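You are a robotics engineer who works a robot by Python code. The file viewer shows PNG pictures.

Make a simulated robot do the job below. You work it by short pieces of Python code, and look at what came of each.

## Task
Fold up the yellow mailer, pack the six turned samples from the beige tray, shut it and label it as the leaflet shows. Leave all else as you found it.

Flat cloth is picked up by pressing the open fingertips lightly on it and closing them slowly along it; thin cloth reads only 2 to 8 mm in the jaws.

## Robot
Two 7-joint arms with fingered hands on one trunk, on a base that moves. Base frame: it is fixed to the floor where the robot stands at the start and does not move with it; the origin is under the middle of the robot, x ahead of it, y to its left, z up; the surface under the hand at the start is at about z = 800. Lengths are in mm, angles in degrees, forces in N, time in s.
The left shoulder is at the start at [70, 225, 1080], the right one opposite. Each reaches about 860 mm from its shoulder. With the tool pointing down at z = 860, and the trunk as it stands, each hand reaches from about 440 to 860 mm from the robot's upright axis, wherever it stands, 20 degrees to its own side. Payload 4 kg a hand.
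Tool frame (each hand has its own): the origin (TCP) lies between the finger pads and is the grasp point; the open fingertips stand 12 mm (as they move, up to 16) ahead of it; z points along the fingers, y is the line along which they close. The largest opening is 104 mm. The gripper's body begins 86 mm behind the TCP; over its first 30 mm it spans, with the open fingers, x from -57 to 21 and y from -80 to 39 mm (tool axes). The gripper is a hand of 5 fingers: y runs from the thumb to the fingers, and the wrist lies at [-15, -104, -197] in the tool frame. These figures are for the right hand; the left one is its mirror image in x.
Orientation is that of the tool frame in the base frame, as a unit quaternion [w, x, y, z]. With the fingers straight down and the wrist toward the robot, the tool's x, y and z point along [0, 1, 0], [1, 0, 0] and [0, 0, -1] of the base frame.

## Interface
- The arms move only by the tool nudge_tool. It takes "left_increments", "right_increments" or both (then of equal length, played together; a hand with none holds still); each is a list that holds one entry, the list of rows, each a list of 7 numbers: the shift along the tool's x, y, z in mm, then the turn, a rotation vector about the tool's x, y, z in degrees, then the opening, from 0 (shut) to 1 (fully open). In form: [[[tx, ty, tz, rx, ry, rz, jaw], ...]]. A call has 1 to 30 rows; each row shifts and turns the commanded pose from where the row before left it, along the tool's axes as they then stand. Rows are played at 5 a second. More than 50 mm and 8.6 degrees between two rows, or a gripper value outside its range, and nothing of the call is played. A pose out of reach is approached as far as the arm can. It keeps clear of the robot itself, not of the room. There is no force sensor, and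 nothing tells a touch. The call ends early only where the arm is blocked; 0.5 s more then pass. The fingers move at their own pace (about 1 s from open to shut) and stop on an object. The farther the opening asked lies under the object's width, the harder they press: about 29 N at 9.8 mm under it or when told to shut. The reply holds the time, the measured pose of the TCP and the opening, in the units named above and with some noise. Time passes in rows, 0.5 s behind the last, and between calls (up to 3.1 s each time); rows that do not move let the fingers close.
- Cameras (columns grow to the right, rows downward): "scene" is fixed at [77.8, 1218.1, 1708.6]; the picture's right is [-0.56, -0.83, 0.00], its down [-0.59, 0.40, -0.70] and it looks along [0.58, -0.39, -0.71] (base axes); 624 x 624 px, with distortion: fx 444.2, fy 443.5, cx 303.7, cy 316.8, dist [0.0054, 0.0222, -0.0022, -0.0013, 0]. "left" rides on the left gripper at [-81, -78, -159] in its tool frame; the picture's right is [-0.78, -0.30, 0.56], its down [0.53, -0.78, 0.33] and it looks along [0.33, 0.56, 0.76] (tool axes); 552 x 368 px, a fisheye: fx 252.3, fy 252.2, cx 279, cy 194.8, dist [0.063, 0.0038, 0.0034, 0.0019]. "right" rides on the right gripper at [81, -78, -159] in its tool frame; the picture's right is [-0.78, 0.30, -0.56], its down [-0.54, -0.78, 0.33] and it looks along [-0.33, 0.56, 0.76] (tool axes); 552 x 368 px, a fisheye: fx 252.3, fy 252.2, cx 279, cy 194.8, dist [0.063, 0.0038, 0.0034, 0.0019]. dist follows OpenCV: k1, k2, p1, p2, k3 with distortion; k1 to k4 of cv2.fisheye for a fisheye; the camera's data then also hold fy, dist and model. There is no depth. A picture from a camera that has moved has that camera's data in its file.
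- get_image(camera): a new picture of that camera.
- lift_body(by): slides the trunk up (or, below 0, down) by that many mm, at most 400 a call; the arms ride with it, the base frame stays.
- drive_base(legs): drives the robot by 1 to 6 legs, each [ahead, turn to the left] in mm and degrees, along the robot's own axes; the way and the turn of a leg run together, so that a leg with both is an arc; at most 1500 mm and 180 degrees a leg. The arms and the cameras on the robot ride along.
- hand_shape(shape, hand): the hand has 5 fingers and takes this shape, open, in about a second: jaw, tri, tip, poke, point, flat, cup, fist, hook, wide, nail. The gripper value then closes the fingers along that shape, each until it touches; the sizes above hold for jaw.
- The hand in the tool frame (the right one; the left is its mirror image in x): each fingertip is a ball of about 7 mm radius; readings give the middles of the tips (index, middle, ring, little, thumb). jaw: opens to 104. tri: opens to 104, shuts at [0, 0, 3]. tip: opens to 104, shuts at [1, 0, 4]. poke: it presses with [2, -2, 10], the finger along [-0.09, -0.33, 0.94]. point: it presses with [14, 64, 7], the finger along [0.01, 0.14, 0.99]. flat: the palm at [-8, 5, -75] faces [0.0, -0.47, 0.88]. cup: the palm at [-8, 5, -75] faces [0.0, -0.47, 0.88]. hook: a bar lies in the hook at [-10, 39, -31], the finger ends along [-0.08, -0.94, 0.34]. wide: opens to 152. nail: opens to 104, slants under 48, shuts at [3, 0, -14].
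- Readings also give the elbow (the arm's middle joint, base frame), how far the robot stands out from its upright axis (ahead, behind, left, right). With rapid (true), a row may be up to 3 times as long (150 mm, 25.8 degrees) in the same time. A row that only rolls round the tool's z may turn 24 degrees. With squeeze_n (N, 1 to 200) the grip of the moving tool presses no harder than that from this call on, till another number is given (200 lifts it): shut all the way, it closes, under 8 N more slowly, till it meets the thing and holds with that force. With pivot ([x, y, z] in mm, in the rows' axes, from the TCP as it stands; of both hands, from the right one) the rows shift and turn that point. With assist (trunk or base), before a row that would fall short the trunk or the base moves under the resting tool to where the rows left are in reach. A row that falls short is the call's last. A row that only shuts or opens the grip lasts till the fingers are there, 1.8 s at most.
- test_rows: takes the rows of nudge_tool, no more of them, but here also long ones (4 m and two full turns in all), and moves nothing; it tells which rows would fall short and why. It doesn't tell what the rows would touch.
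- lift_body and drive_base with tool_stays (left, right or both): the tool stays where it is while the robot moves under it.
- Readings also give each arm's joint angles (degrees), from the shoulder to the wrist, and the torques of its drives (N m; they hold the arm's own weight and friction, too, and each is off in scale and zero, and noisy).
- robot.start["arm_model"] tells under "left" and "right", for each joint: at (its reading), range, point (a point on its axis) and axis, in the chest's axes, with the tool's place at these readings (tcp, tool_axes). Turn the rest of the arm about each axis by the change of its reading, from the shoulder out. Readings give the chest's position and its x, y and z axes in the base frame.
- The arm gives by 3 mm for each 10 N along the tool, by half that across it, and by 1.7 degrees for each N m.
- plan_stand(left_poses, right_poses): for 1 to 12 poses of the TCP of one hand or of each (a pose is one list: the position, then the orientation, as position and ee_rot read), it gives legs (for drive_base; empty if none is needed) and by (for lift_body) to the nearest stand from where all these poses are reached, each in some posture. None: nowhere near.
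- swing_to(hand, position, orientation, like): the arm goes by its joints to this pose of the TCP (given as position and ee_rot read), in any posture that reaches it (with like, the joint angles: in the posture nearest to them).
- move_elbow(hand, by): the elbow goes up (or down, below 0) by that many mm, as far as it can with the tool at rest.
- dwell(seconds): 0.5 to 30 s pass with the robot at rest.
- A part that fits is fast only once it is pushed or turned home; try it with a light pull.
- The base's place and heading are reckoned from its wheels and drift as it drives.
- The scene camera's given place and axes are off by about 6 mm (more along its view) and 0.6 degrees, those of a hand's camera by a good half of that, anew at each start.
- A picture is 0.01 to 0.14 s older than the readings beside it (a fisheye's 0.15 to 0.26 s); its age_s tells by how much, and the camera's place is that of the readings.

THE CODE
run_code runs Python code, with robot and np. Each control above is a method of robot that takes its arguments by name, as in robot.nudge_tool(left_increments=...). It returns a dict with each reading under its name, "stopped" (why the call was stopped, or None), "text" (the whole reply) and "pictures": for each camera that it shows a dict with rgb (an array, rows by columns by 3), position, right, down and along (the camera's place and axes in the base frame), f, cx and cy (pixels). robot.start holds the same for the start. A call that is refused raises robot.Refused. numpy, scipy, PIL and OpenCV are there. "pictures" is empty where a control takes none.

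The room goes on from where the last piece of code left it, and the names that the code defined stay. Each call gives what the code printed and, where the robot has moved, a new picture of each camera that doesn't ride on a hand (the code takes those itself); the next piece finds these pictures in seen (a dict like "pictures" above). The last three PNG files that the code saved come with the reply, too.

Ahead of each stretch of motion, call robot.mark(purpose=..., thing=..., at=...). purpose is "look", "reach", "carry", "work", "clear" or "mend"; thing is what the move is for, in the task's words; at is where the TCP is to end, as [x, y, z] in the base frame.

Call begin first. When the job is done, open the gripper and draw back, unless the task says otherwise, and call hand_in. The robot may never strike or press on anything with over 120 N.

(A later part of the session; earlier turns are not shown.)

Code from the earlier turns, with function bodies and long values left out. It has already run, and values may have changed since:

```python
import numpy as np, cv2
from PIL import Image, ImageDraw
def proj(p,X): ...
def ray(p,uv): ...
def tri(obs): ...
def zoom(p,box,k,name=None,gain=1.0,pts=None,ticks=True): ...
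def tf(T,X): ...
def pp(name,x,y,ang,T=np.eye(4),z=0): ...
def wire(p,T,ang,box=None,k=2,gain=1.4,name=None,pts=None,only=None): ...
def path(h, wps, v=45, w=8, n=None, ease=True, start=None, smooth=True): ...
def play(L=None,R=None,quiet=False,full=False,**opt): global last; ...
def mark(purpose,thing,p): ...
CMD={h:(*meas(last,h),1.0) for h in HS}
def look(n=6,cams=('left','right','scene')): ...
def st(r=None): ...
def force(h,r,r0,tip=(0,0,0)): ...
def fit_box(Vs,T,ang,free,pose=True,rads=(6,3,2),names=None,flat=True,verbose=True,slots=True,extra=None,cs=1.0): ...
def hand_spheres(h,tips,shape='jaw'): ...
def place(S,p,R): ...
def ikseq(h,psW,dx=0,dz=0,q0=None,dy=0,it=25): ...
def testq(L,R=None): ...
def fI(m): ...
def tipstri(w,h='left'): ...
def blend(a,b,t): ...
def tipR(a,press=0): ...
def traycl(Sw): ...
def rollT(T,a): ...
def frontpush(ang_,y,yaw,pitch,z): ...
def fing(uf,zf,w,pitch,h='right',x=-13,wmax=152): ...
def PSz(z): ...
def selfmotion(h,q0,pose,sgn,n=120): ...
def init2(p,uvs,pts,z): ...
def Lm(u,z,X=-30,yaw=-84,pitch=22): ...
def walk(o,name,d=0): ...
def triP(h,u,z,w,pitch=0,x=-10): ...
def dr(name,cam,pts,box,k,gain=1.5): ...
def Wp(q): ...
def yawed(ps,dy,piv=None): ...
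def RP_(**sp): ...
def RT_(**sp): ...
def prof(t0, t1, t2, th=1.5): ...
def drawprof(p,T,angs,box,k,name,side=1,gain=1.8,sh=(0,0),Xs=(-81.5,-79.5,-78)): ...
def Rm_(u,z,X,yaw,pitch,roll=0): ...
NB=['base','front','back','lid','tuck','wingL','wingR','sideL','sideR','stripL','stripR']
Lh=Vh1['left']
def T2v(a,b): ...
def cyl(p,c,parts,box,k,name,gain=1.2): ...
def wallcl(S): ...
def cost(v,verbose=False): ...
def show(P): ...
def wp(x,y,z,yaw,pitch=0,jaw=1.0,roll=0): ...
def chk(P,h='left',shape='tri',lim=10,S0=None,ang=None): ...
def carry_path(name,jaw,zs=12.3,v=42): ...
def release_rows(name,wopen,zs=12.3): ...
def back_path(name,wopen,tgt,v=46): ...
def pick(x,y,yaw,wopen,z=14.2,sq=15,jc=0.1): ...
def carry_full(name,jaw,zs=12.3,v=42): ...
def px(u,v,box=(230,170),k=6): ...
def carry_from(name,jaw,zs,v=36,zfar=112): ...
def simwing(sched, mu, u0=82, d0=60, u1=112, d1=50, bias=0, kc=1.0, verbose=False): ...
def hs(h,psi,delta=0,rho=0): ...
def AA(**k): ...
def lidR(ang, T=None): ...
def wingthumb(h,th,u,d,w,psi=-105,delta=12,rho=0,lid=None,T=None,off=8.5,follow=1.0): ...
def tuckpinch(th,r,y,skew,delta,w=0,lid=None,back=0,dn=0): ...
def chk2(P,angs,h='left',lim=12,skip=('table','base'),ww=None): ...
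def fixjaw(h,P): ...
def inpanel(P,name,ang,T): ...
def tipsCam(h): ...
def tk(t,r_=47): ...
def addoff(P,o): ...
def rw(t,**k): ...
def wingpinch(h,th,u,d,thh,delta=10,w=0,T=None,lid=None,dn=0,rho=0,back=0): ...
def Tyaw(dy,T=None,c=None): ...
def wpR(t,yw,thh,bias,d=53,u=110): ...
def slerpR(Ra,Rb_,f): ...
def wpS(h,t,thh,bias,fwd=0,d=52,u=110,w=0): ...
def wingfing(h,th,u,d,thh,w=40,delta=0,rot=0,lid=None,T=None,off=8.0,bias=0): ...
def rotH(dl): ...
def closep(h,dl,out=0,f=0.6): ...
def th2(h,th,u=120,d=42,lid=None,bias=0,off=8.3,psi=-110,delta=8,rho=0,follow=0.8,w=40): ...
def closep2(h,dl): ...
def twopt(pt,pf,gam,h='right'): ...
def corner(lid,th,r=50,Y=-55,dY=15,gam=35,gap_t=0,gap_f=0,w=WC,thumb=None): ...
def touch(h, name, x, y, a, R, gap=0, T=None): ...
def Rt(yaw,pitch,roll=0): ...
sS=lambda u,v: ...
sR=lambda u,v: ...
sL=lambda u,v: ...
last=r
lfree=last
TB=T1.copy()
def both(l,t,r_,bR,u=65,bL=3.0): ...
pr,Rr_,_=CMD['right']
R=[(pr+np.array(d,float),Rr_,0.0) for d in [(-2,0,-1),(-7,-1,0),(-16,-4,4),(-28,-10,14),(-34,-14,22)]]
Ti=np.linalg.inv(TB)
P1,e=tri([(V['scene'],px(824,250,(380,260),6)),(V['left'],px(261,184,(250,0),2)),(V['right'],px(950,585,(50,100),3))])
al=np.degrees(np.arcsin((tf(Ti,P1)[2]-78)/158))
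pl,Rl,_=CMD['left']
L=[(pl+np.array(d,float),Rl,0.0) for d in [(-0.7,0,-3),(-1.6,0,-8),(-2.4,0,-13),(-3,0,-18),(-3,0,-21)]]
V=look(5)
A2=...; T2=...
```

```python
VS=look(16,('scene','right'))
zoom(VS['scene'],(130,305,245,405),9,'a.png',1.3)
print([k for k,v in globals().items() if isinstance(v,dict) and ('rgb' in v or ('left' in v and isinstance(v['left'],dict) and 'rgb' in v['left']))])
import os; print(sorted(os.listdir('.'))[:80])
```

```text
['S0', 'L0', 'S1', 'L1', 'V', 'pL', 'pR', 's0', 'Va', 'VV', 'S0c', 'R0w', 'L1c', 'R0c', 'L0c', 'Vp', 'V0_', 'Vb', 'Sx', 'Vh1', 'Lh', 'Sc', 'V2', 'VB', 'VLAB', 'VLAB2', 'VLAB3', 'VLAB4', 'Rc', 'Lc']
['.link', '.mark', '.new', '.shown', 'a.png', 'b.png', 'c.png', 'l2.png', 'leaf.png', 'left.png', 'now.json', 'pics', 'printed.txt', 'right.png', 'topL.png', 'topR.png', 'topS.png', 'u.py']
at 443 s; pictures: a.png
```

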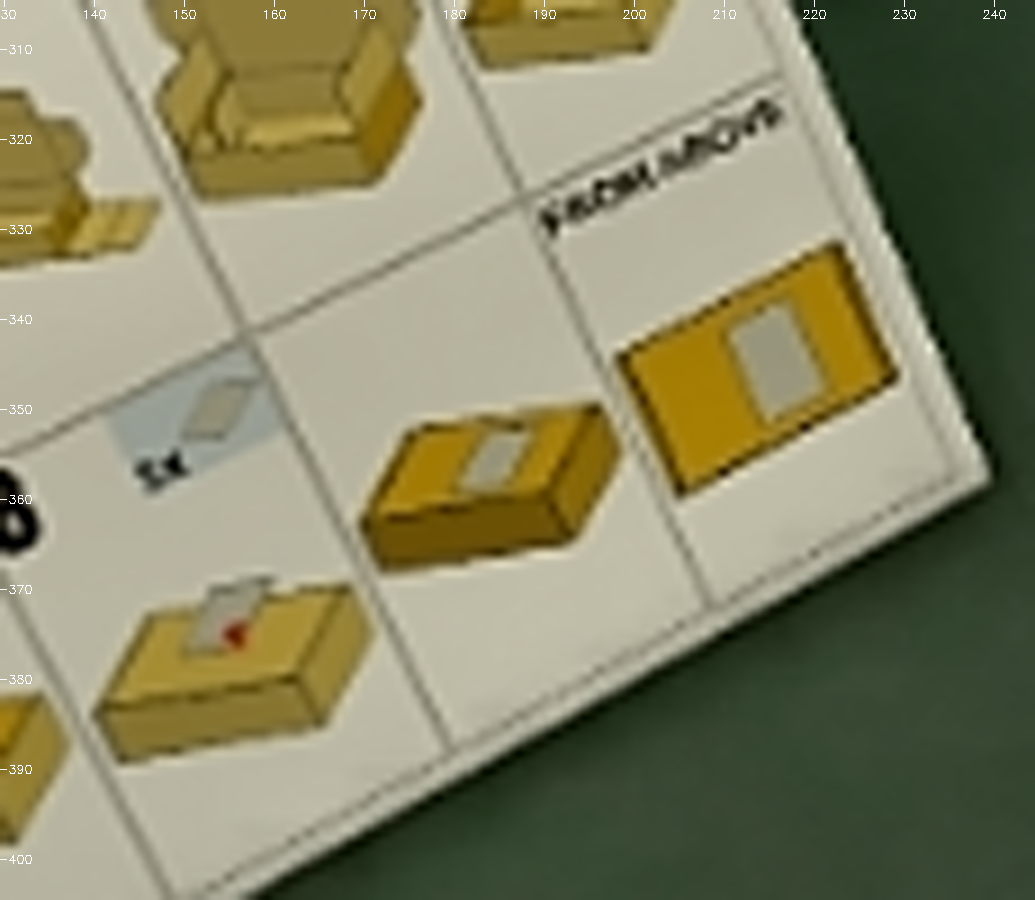

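```python
import cv2
def rect(p,quad,name=None,gain=1.3,s=3):
    # undistort via rays, then homography to a 262 x 170 rectangle
    Rr_=np.array([np.ravel(ray(p,q)) for q in quad]); B=np.array([p['right'],p['down'],p['along']]); n=(Rr_@B.T); n=n[:,:2]/n[:,2:]
    dst=np.float32([[0,0],[262,0],[262,170],[0,170]]); H=cv2.getPerspectiveTransform(dst,np.float32(n))
    xs,ys=np.meshgrid(np.arange(-20*s,282*s)/s,np.arange(-20*s,190*s)/s); q=np.stack([xs,ys,np.ones_like(xs)],-1).reshape(-1,3)@H.T
    d=(q/q[:,2:])@B; uv=proj(p,p['position']+d*300).reshape(*xs.shape,2).astype(np.float32)
    return cv2.remap(p['rgb'].astype(np.float32),uv[...,0],uv[...,1],cv2.INTER_CUBIC),xs[0],ys[:,0]
f=lambda u,v:px(u,v,(130,305),9)
im,xs,ys=rect(VS['scene'],[f(615,355),f(838,240),f(897,380),f(680,498)])
Image.fromarray(np.clip(im*1.3,0,255).astype(np.uint8)).save('a.png')
def edges(im,xs,ys):
    b=im[...,2]; 
    def cross(pr,x):
        lo,hi=np.percentile(pr,10),pr[(np.abs(x-np.median(x)-18)<12)].mean(); t=(lo+hi)/2; i=np.where(np.diff(np.sign(pr-t))!=0)[0]; return np.round(x[i],1)
    return cross(b[(ys>55)&(ys<115)].mean(0),xs),cross(b[:,(xs>130)&(xs<170)].mean(1),ys)
print(edges(im,xs,ys))
Image.fromarray(Lh['rgb'].astype(np.uint8)).resize((1104,736),Image.BICUBIC).save('b.png')
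```

```text
(array([ -1.3, 113.7, 186.7, 264. ]), array([ -0.7,  33.3, 140.3, 172.3]))
at 443 s; pictures: a.png, b.png
```

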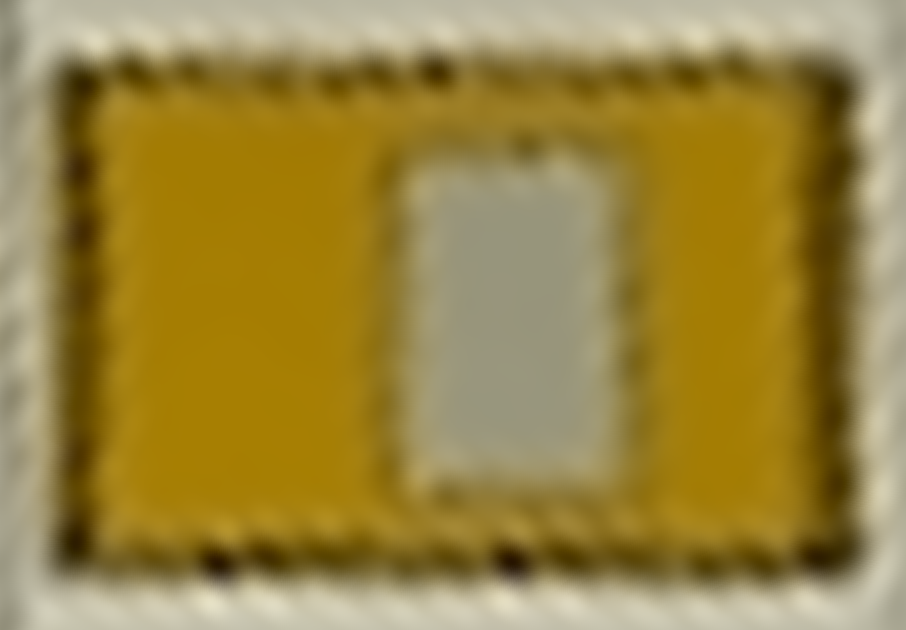

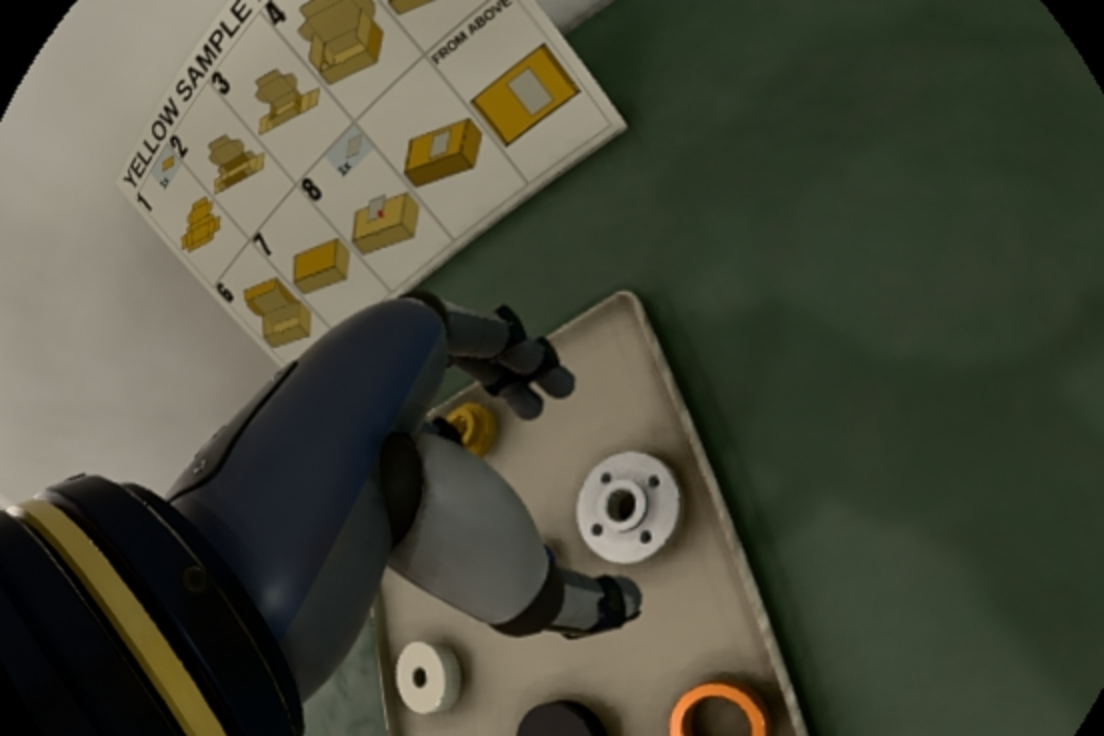

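```python
f=lambda u,v:px(u,v,(0,0),2)
im,xs,ys=rect(Lh,[f(471,101),f(546,42),f(581,91),f(508,148)]); Image.fromarray(np.clip(im*1.5,0,255).astype(np.uint8)).save('a.png'); print(edges(im,xs,ys))
PIT=63
pre=wp(112,-362,84,0,PIT,44/104)
pr,Rr_,_=CMD['right']
wr=[(pr+[-6,-70,12],slerpR(Rr_,pre[1],0.25),0.0),wp(-110,-290,130,12,57,0.3),wp(30,-358,100,2,62,44/104),pre]
R=fixjaw('right',path('right',wr,v=45)); print(len(R),chk2(R,AA(lid=93.5,tuck=88),'right',lim=30),ikseq('right',R+[wp(160,-362,77,0,PIT)]))
S,l=hand_spheres('right',tipstri(44,'right'),'tri'); Sw=place(S,*wp(160,-362,77,0,PIT)[:2]); i=np.argmin(Sw[:,2]-Sw[:,3]); print('lowest',l[i],np.round(Sw[i]))
testq(None,R+[wp(160,-362,77,0,PIT,0.4)])
```

```text
(array([ -1.7, 108. , 182. , 257.3]), array([ -1.3,  28.7, 140. , 169. ]))
13 {} (array([ 34,  48, 123,  10, 132,  93, 165]), np.float64(0.0), array([ 29,  25, -20,  54,  29,  22,   2]), array([-363., -362.,  152.]))
lowest wrist [ -63. -377.   74.   41.]
OK
at 443 s; pictures: scene, a.png
```

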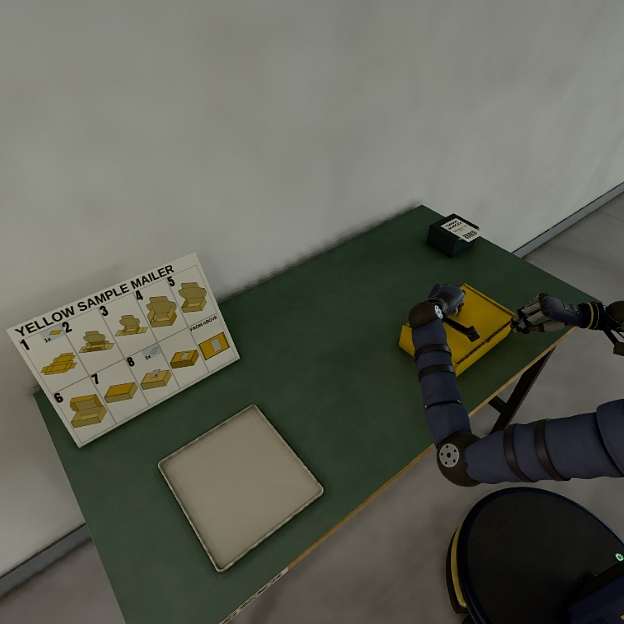

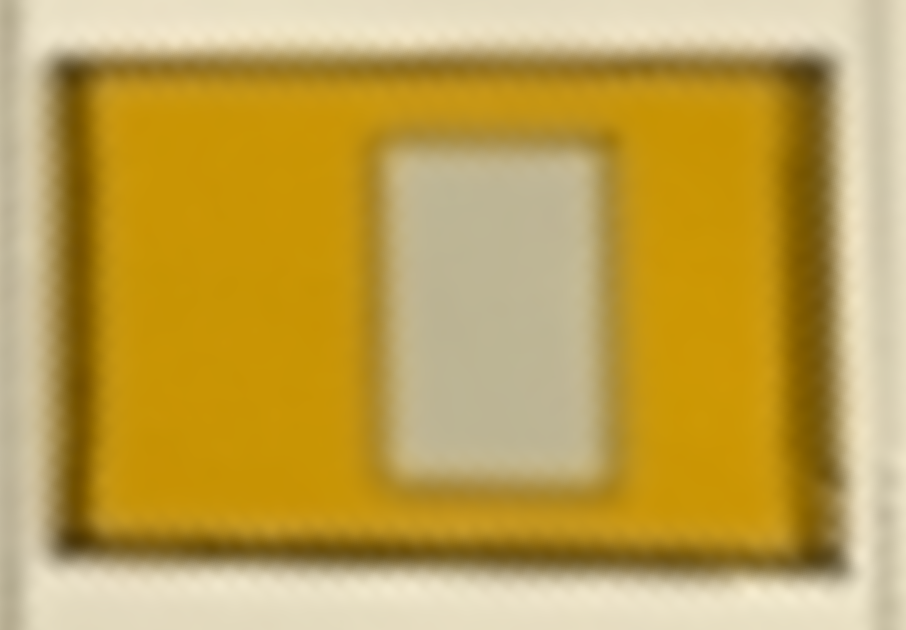

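```python
pl,Rl,_=CMD['left']
wait=(tf(TB,np.array([48,25,122.])),Rl,0.0)
L=[(pl+[0,0,-1.5],Rl,0.0)]+[(pl+[0,0,-3],Rl,0.0)]*6+[(pl+[0.5,0,1],Rl,0.0),(pl+[1,0,7],Rl,0.0),(pl+[2,1,15],Rl,0.0)]+path('left',[wait],n=3,start=(pl+[2,1,15],Rl,0.0))
print(len(L),len(R))
mark('reach','label',(160,-362,77))
if testq(L,R):
    r=play(L,R); st(); lfree=last
    V=look(6)
    T2,A2=fit_box([V['scene'],V['left']],TB,AA(lid=90,tuck=88,back=88),['lid','back','front'],pose=False,rads=(4,2,1.5),names=NB); print(np.round(pp('lid',316,0,A2),1))
    zoom(V['left'],(200,0,552,368),2,'a.png',1.4); zoom(V['scene'],(380,200,560,400),5,'b.png',1.4); zoom(V['right'],(100,80,420,340),3,'c.png',1.3)
```

```text
13 13
OK
t=447.0 stopped=None
 l p=[ -7.5   3.8 126.1] dev=[1.4 1.3 2.6] ypr=[-73.9  28.   -0.1] dang=0.2 w=0.0 el=[-301.  344.  178.] q=[ 39.  24. -37.  87.  86. -56. -48.]
 r p=[ 114.7 -363.6   84.9] dev=[ 2.7 -1.6  0.9] ypr=[ 0.2 62.9 -0.2] dang=0.3 w=42.7 el=[-416. -375.  130.] q=[ 17.  27. -13.  70.  32.  16.  -2.]
  l cmd [ -8.8   2.5 123.5] cam dev [1.4 1.8 1.2] rot [-0.1  0.   0. ] meas dev [1.4 1.3 2.6] w 0.0 idx [-8.9, 3.8, 4.4] th [-0.4, -1.1, 1.3] tq [15.82, 1.25, 5.11, 5.66, 0.69, 0.78, 0.1]
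  r cmd [ 112. -362.   84.] cam dev [ 1.9  0.2 -0.5] rot [-0.1  0.1  0.3] meas dev [ 2.7 -1.6  0.9] w 42.7 idx [9.0, 29.2, 4.4] th [-0.5, -29.9, 3.4] tq [7.28, 8.78, 4.51, 4.52, -0.04, 0.79, 0.01]
([-56.1, -23.8, 1.5], [1.54, 0.0, 0.0]) {'front': 85.0, 'back': 112.1, 'lid': 94.6, 'wingL': 89.0, 'ebL': 90.0, 'efL': 92.0, 'wingR': 89.0, 'ebR': 92.0, 'efR': 93.0, 'sideR': 90.0, 'stripR': 90.0, 'inR': 90.0, 'sideL': 90.0, 'stripL': 90.0, 'inL': 90.0, 'tuck': 88.0} [26, 3] 0.1 [[-0.0, -0.0, 0.0], [0.5, -0.4, -0.4]]
[-88.4   0.    0. ]
at 447 s; pictures: scene, a.png, b.png, c.png
```

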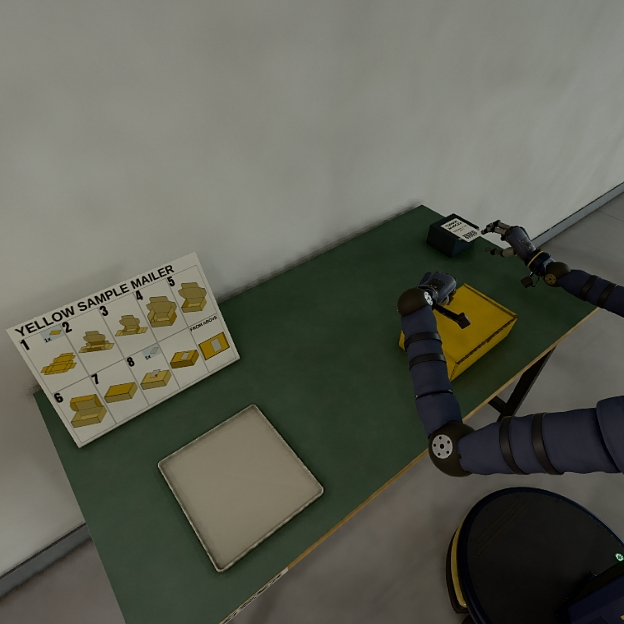

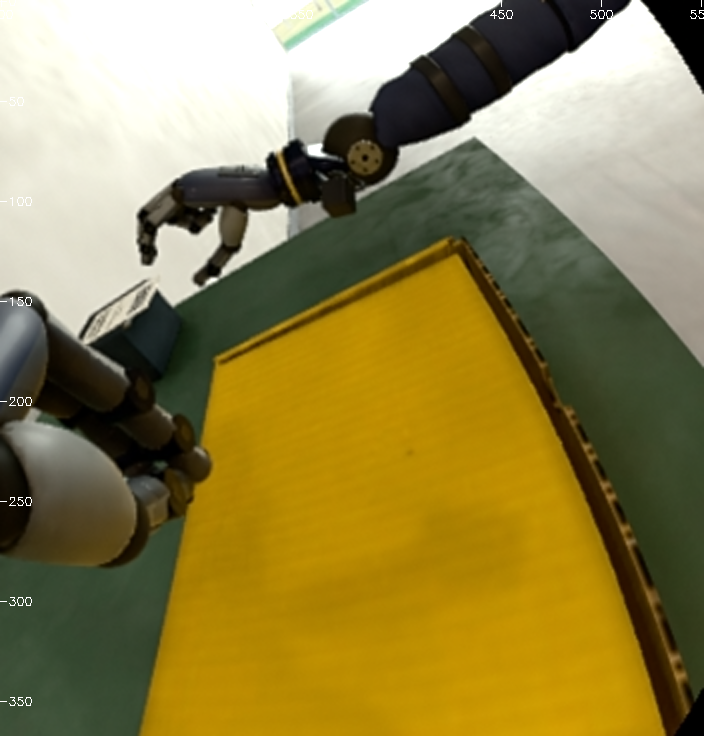

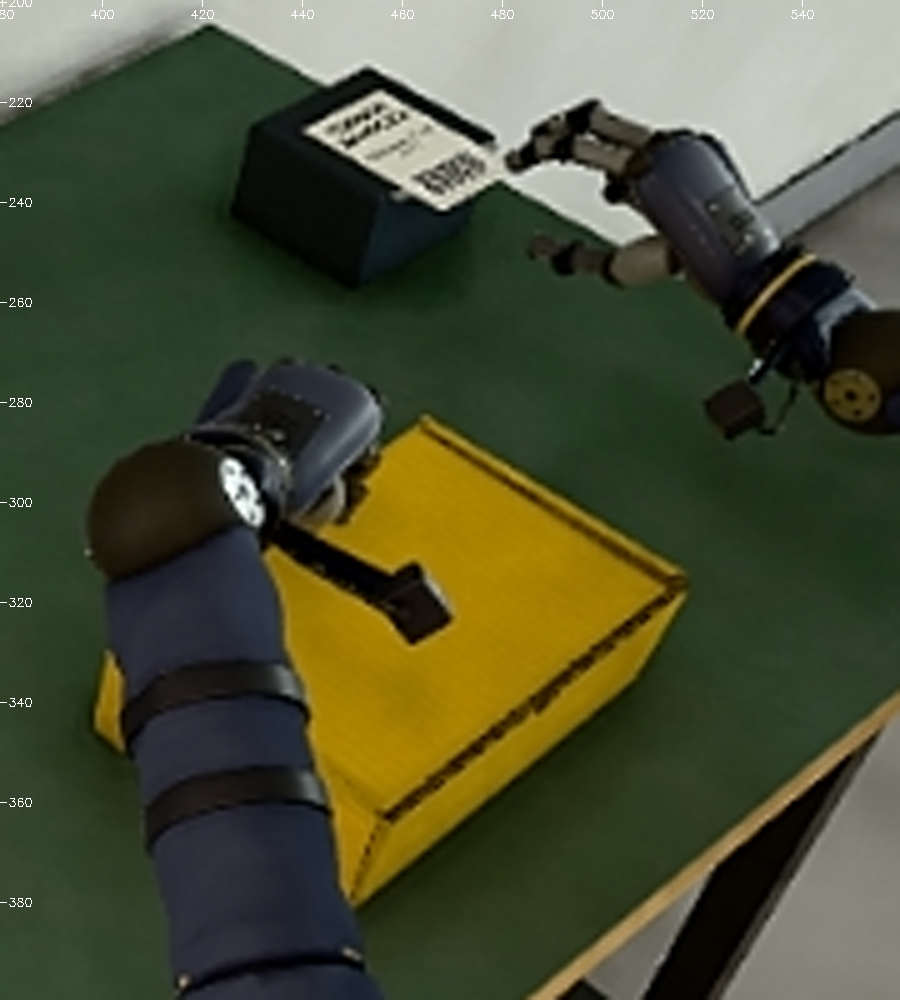

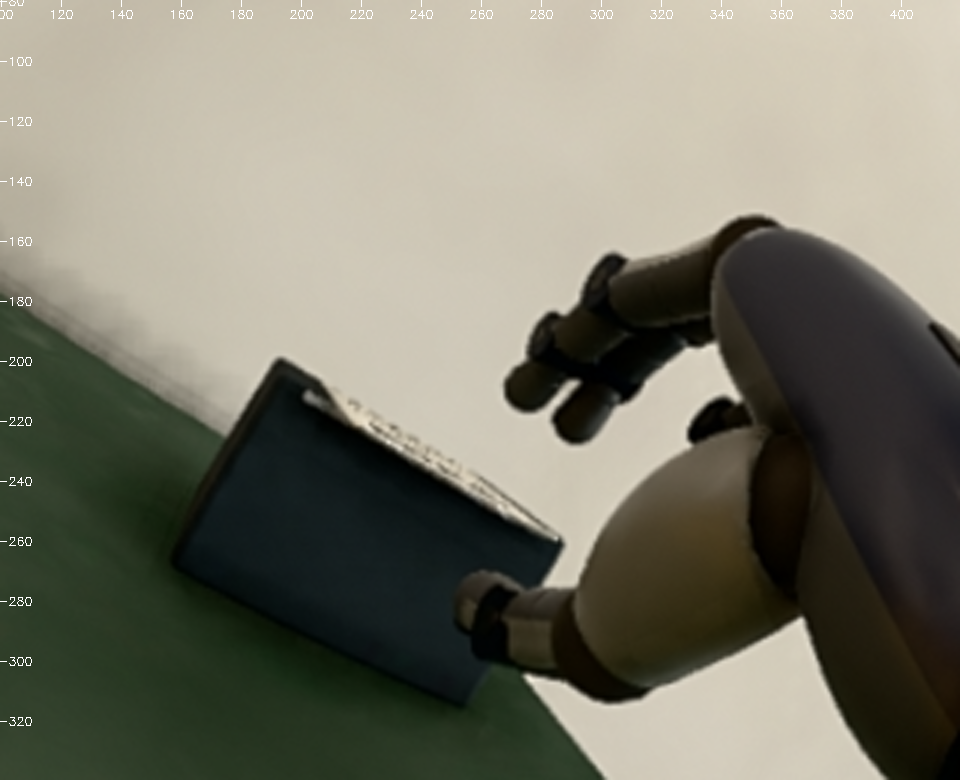

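```python
pR_=V['right']; print(pR_['position'])
def drawpts(p,P,box,k,name,gain=1.3,closed=True):
    im=Image.fromarray(np.clip(p['rgb'].astype(float)*gain,0,255).astype(np.uint8)).crop(box).resize(((box[2]-box[0])*k,(box[3]-box[1])*k),Image.BICUBIC); d=ImageDraw.Draw(im)
    for Q in P:
        Q=np.array(Q,float); Q=np.vstack([Q,Q[:1]]) if closed else Q; Z=np.vstack([np.linspace(a,b,12) for a,b in zip(Q[:-1],Q[1:])]); uv=proj(p,Z)
        d.line([((x-box[0]+.5)*k,(y-box[1]+.5)*k) for x,y in uv],fill=(255,0,0))
    im.save(name)
LQ=[(265,-324,76),(265,-400.5,76),(152,-400.5,76),(152,-324,76)]
drawpts(pR_,[LQ],(180,185,300,280),9,'a.png'); zoom(pR_,(180,185,300,280),9,'b.png',1.5); zoom(V['left'],(232,125,302,195),12,'c.png',1.2)
```

```text
[ -62.7 -283.6   89.6]
at 447 s; pictures: a.png, b.png, c.png
```

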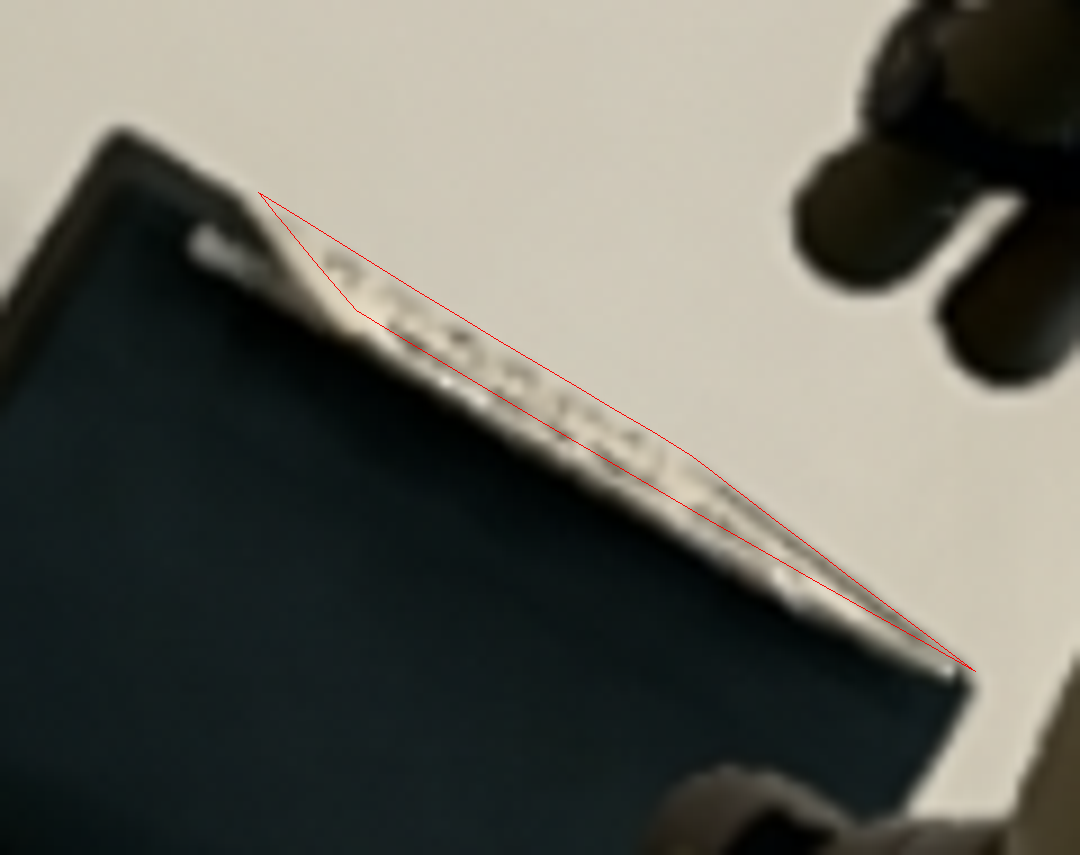

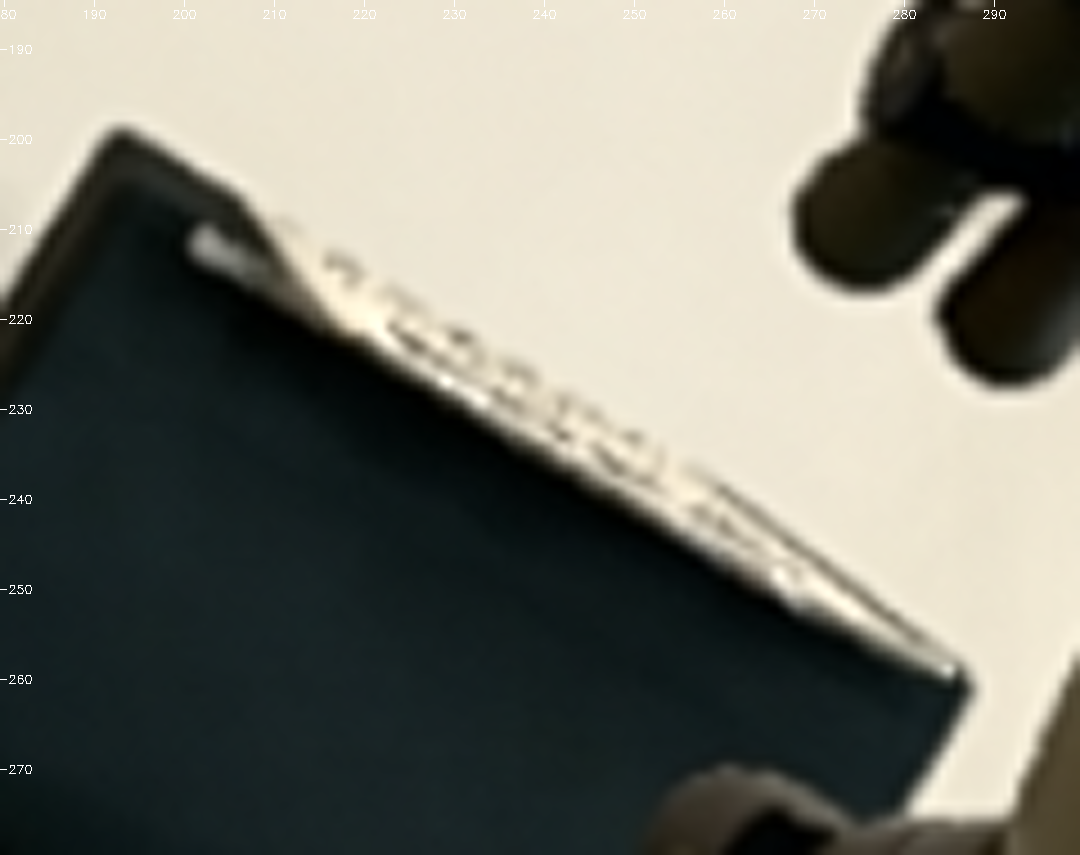

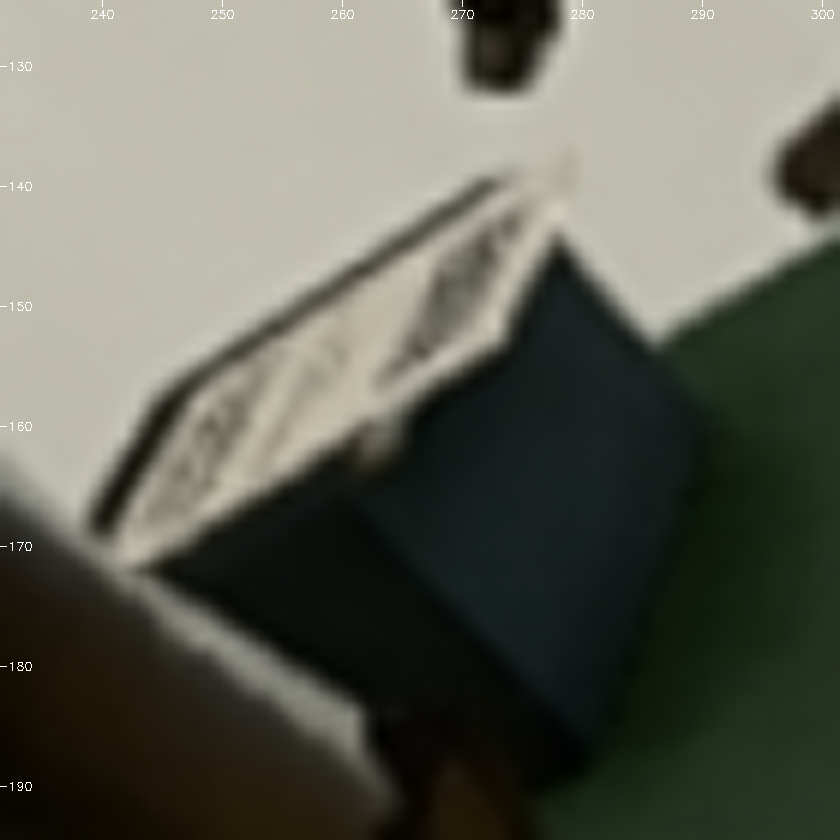

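```python
R=path('right',[wp(140,-360.7,78,0,64.5,44/104),wp(159,-360.5,76,0,65,44/104)],v=16)
R=[(p,R_,CMD['right'][2]) for p,R_,j in R]
r=play(None,R); st(); rfree=last
V=look(4); drawpts(V['right'],[[(x,y,74.5) for x,y,z in LQ]],(180,170,380,320),5,'a.png')
print(np.round(tipsCam('right')[[0,1,4]],1))
```

```text
t=448.5 stopped=None
 l p=[ -7.5   3.8 126. ] dev=[1.4 1.3 2.5] ypr=[-73.8  28.    0. ] dang=0.1 w=0.0 el=[-301.  344.  178.] q=[ 39.  24. -37.  87.  86. -56. -48.]
 r p=[ 160.4 -362.2   77.7] dev=[ 1.4 -1.7  1.7] ypr=[ 0.3 64.8  0.1] dang=0.4 w=42.7 el=[-360. -362.  155.] q=[ 29.  25. -21.  53.  30.  25.   3.]
  l cmd [ -8.8   2.5 123.5] cam dev [1.5 1.9 1.1] rot [-0.1  0.   0. ] meas dev [1.4 1.3 2.5] w 0.0 idx [-8.9, 3.8, 4.4] th [-0.4, -1.1, 1.3] tq [16.35, 1.52, 5.42, 5.45, 0.69, 0.71, 0.08]
  r cmd [ 159.  -360.5   76. ] cam dev [ 0.4 -1.   1.1] rot [0.1 0.1 0.3] meas dev [ 1.4 -1.7  1.7] w 42.7 idx [9.0, 29.2, 4.4] th [-0.5, -29.9, 3.4] tq [9.42, 7.55, 3.99, 3.99, 0.0, 0.76, 0.04]
[[ 175.7 -352.4  101.7]
 [ 174.7 -371.3  101.3]
 [ 149.7 -362.    48.6]]
at 448 s; pictures: scene, a.png
```

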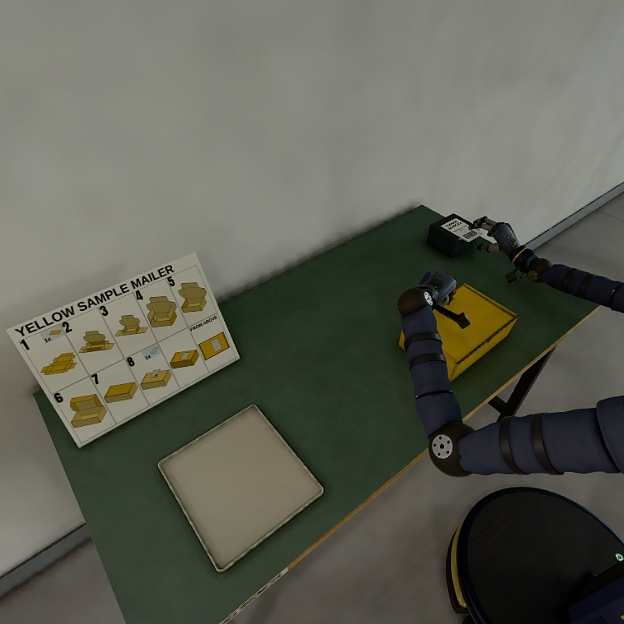

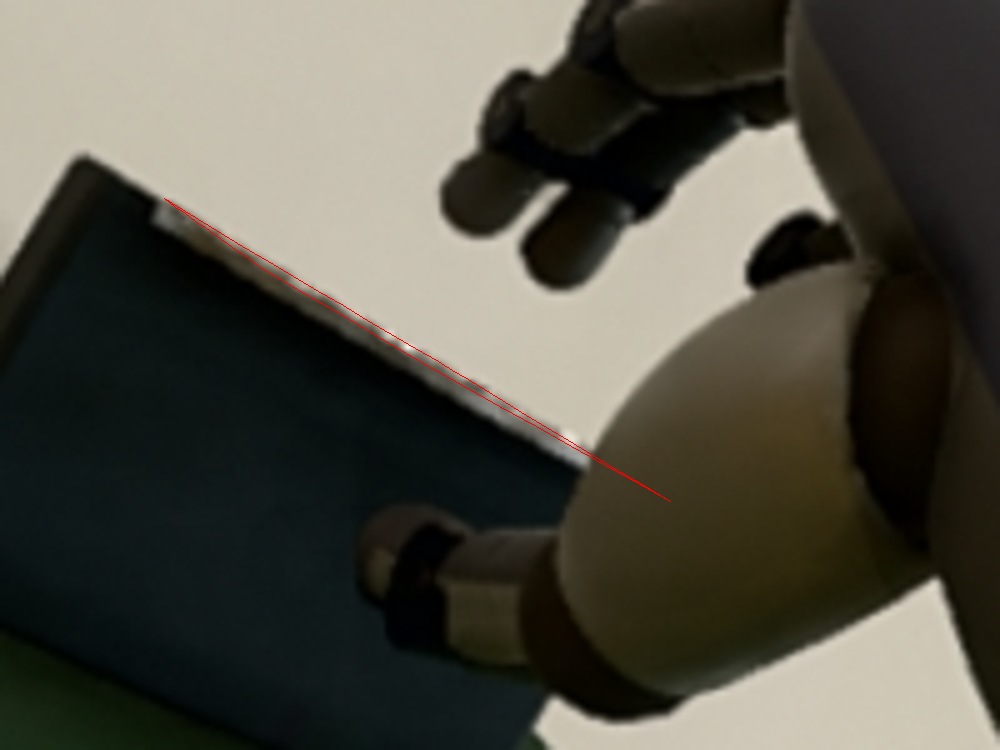

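```python
R=[wp(162,-360.5,75.5,0,65,20/104),wp(162,-360.5,75.5,0,65,0.0)]
r=play(None,R,squeeze_n=15); st()
V=look(4); zoom(V['right'],(180,170,380,320),5,'a.png',1.5); zoom(V['left'],(225,110,315,195),10,'c.png',1.2); zoom(V['scene'],(420,200,520,270),10,'b.png',1.3)
print(np.round(tipsCam('right')[[0,1,4]],1),last['right_gripper_width'],force('right',last,rfree))
```

```text
t=450.6 stopped=None
 l p=[ -7.5   4.  126.1] dev=[1.3 1.5 2.6] ypr=[-73.9  28.1  -0.1] dang=0.2 w=0.0 el=[-302.  345.  181.] q=[ 39.  24. -37.  87.  86. -56. -48.]
 r p=[ 163.4 -362.9   78.7] dev=[ 1.4 -2.4  3.2] ypr=[ 0.4 65.   0.1] dang=0.4 w=0.1 el=[-359. -361.  154.] q=[ 30.  25. -21.  52.  29.  25.   3.]
  l cmd [ -8.8   2.5 123.5] cam dev [1.3 2.1 1. ] rot [-0.2  0.   0. ] meas dev [1.3 1.5 2.6] w 0.0 idx [-8.9, 3.8, 4.4] th [-0.4, -1.1, 1.3] tq [16.32, 1.69, 5.15, 5.54, 0.67, 0.75, 0.09]
  r cmd [ 162.  -360.5   75.5] cam dev [ 0.7 -0.6  2.4] rot [0.  0.  0.2] meas dev [ 1.4 -2.4  3.2] w 0.1 idx [9.6, 3.5, 4.3] th [-0.6, -8.4, 3.2] tq [8.14, 7.51, 2.99, 3.04, -0.1, 0.34, 0.04]
[[ 168.  -351.5   79.3]
 [ 168.1 -370.7   80.6]
 [ 162.  -361.7   69. ]] 0.1 [ 0.5 -0.5  2.1]
at 451 s; pictures: scene, a.png, c.png, b.png
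```

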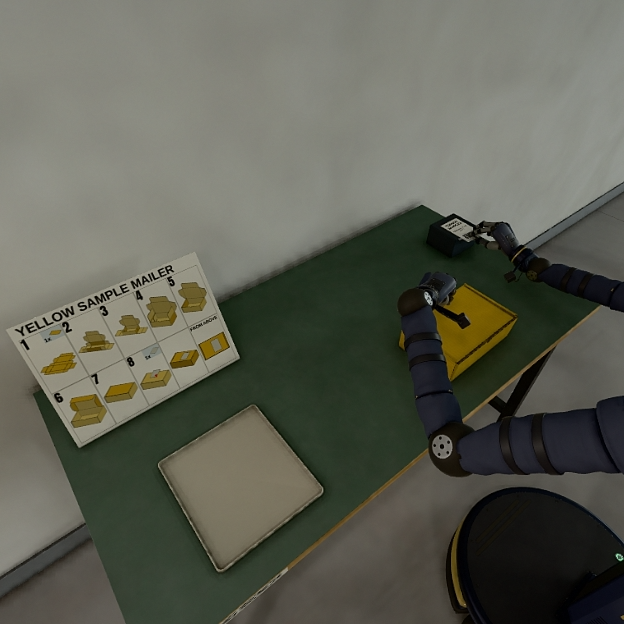

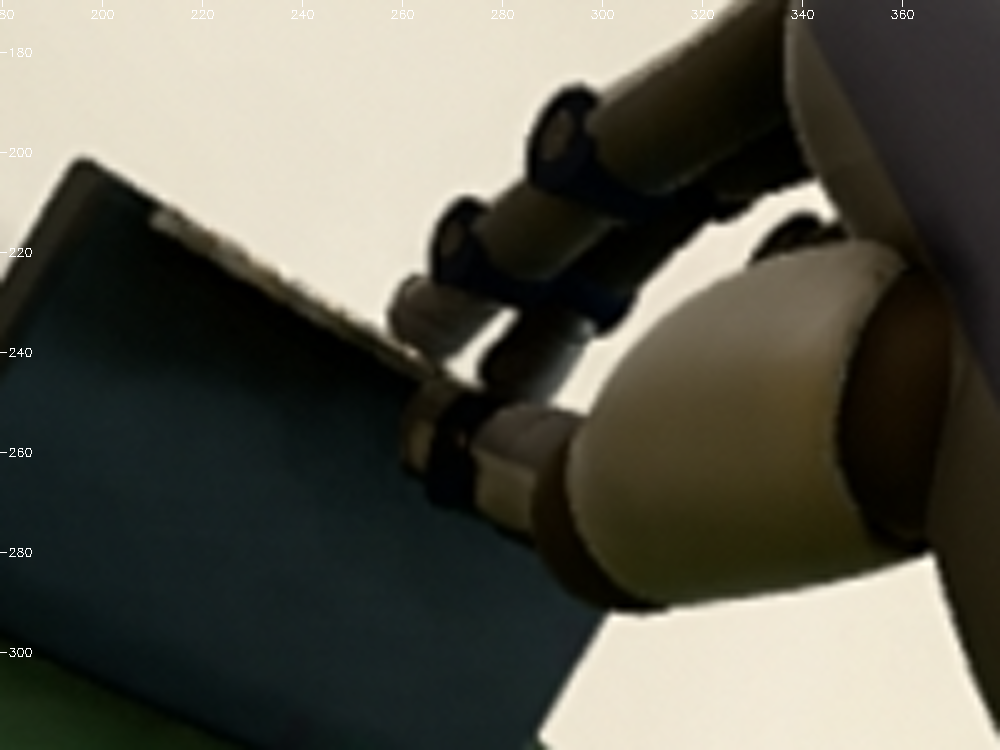

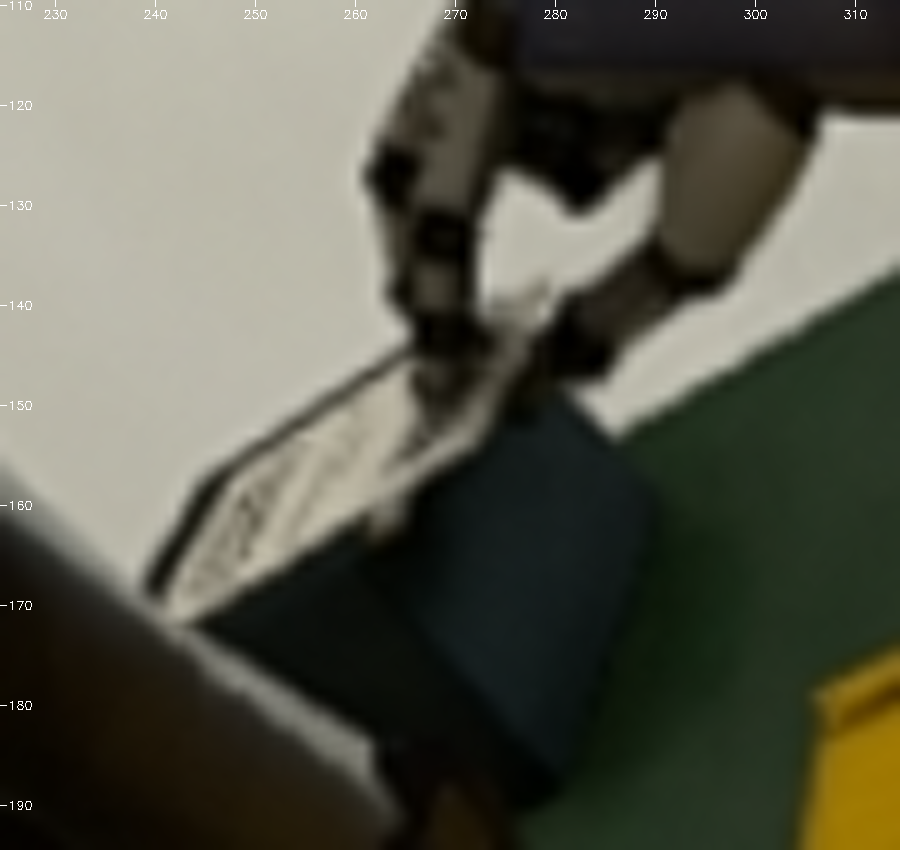

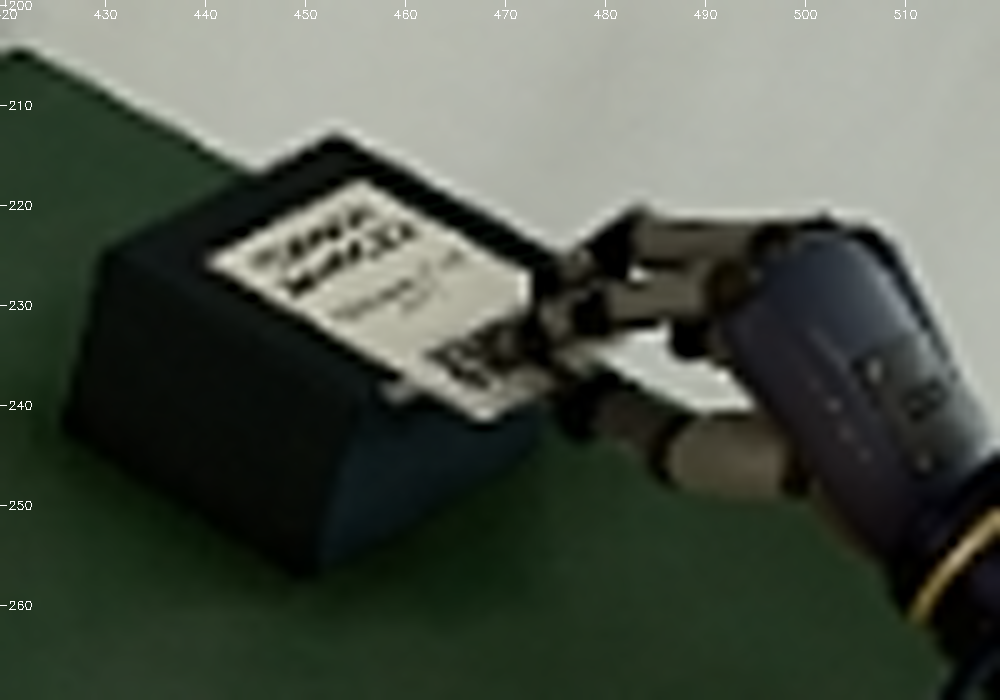

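```python
mark('carry','label',tf(TB,np.array([-42,-18,110.])))
R=[wp(162.2,-360.5,80,0,65,0.0),wp(162.8,-360.5,87,0,65,0.0),wp(164,-360.5,95,0,65,0.0),wp(165.5,-360.5,103,0,65,0.0),wp(166.5,-360.5,107,0,65,0.0)]
r=play(None,R); st()
V=look(4); zoom(V['right'],(150,170,380,350),4,'a.png',1.5); zoom(V['left'],(225,105,315,195),10,'c.png',1.2); zoom(V['scene'],(420,200,520,270),10,'b.png',1.3)
print(np.round(tipsCam('right')[[0,1,4]],1),last['right_gripper_width'],force('right',last,rfree))
```

```text
t=452.1 stopped=None
 l p=[ -7.5   3.7 126.1] dev=[1.4 1.2 2.6] ypr=[-73.7  28.   -0. ] dang=0.0 w=0.0 el=[-302.  345.  181.] q=[ 39.  24. -37.  87.  86. -56. -48.]
 r p=[ 166.3 -362.3  108.4] dev=[-0.2 -1.8  1.4] ypr=[ 0.4 64.9  0.1] dang=0.4 w=0.1 el=[-361. -368.  155.] q=[ 29.  26. -19.  58.  30.  19.   1.]
  l cmd [ -8.8   2.5 123.5] cam dev [1.3 1.8 1.1] rot [-0.2  0.   0. ] meas dev [1.4 1.2 2.6] w 0.0 idx [-8.9, 3.8, 4.4] th [-0.4, -1.1, 1.3] tq [16.21, 1.7, 5.34, 5.62, 0.66, 0.75, 0.1]
  r cmd [ 166.5 -360.5  107. ] cam dev [ 0.3 -1.2  0.8] rot [0.  0.2 0.2] meas dev [-0.2 -1.8  1.4] w 0.1 idx [9.0, 3.1, 3.5] th [-0.2, -7.9, 2.2] tq [9.36, 8.14, 3.61, 3.82, -0.02, 0.77, 0.08]
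[[ 171.3 -352.7  109.1]
 [ 171.7 -369.1  109.1]
 [ 165.5 -361.9   99.7]] 0.1 [ 1.  -0.1  0.1]
at 452 s; pictures: scene, a.png, c.png, b.png
```

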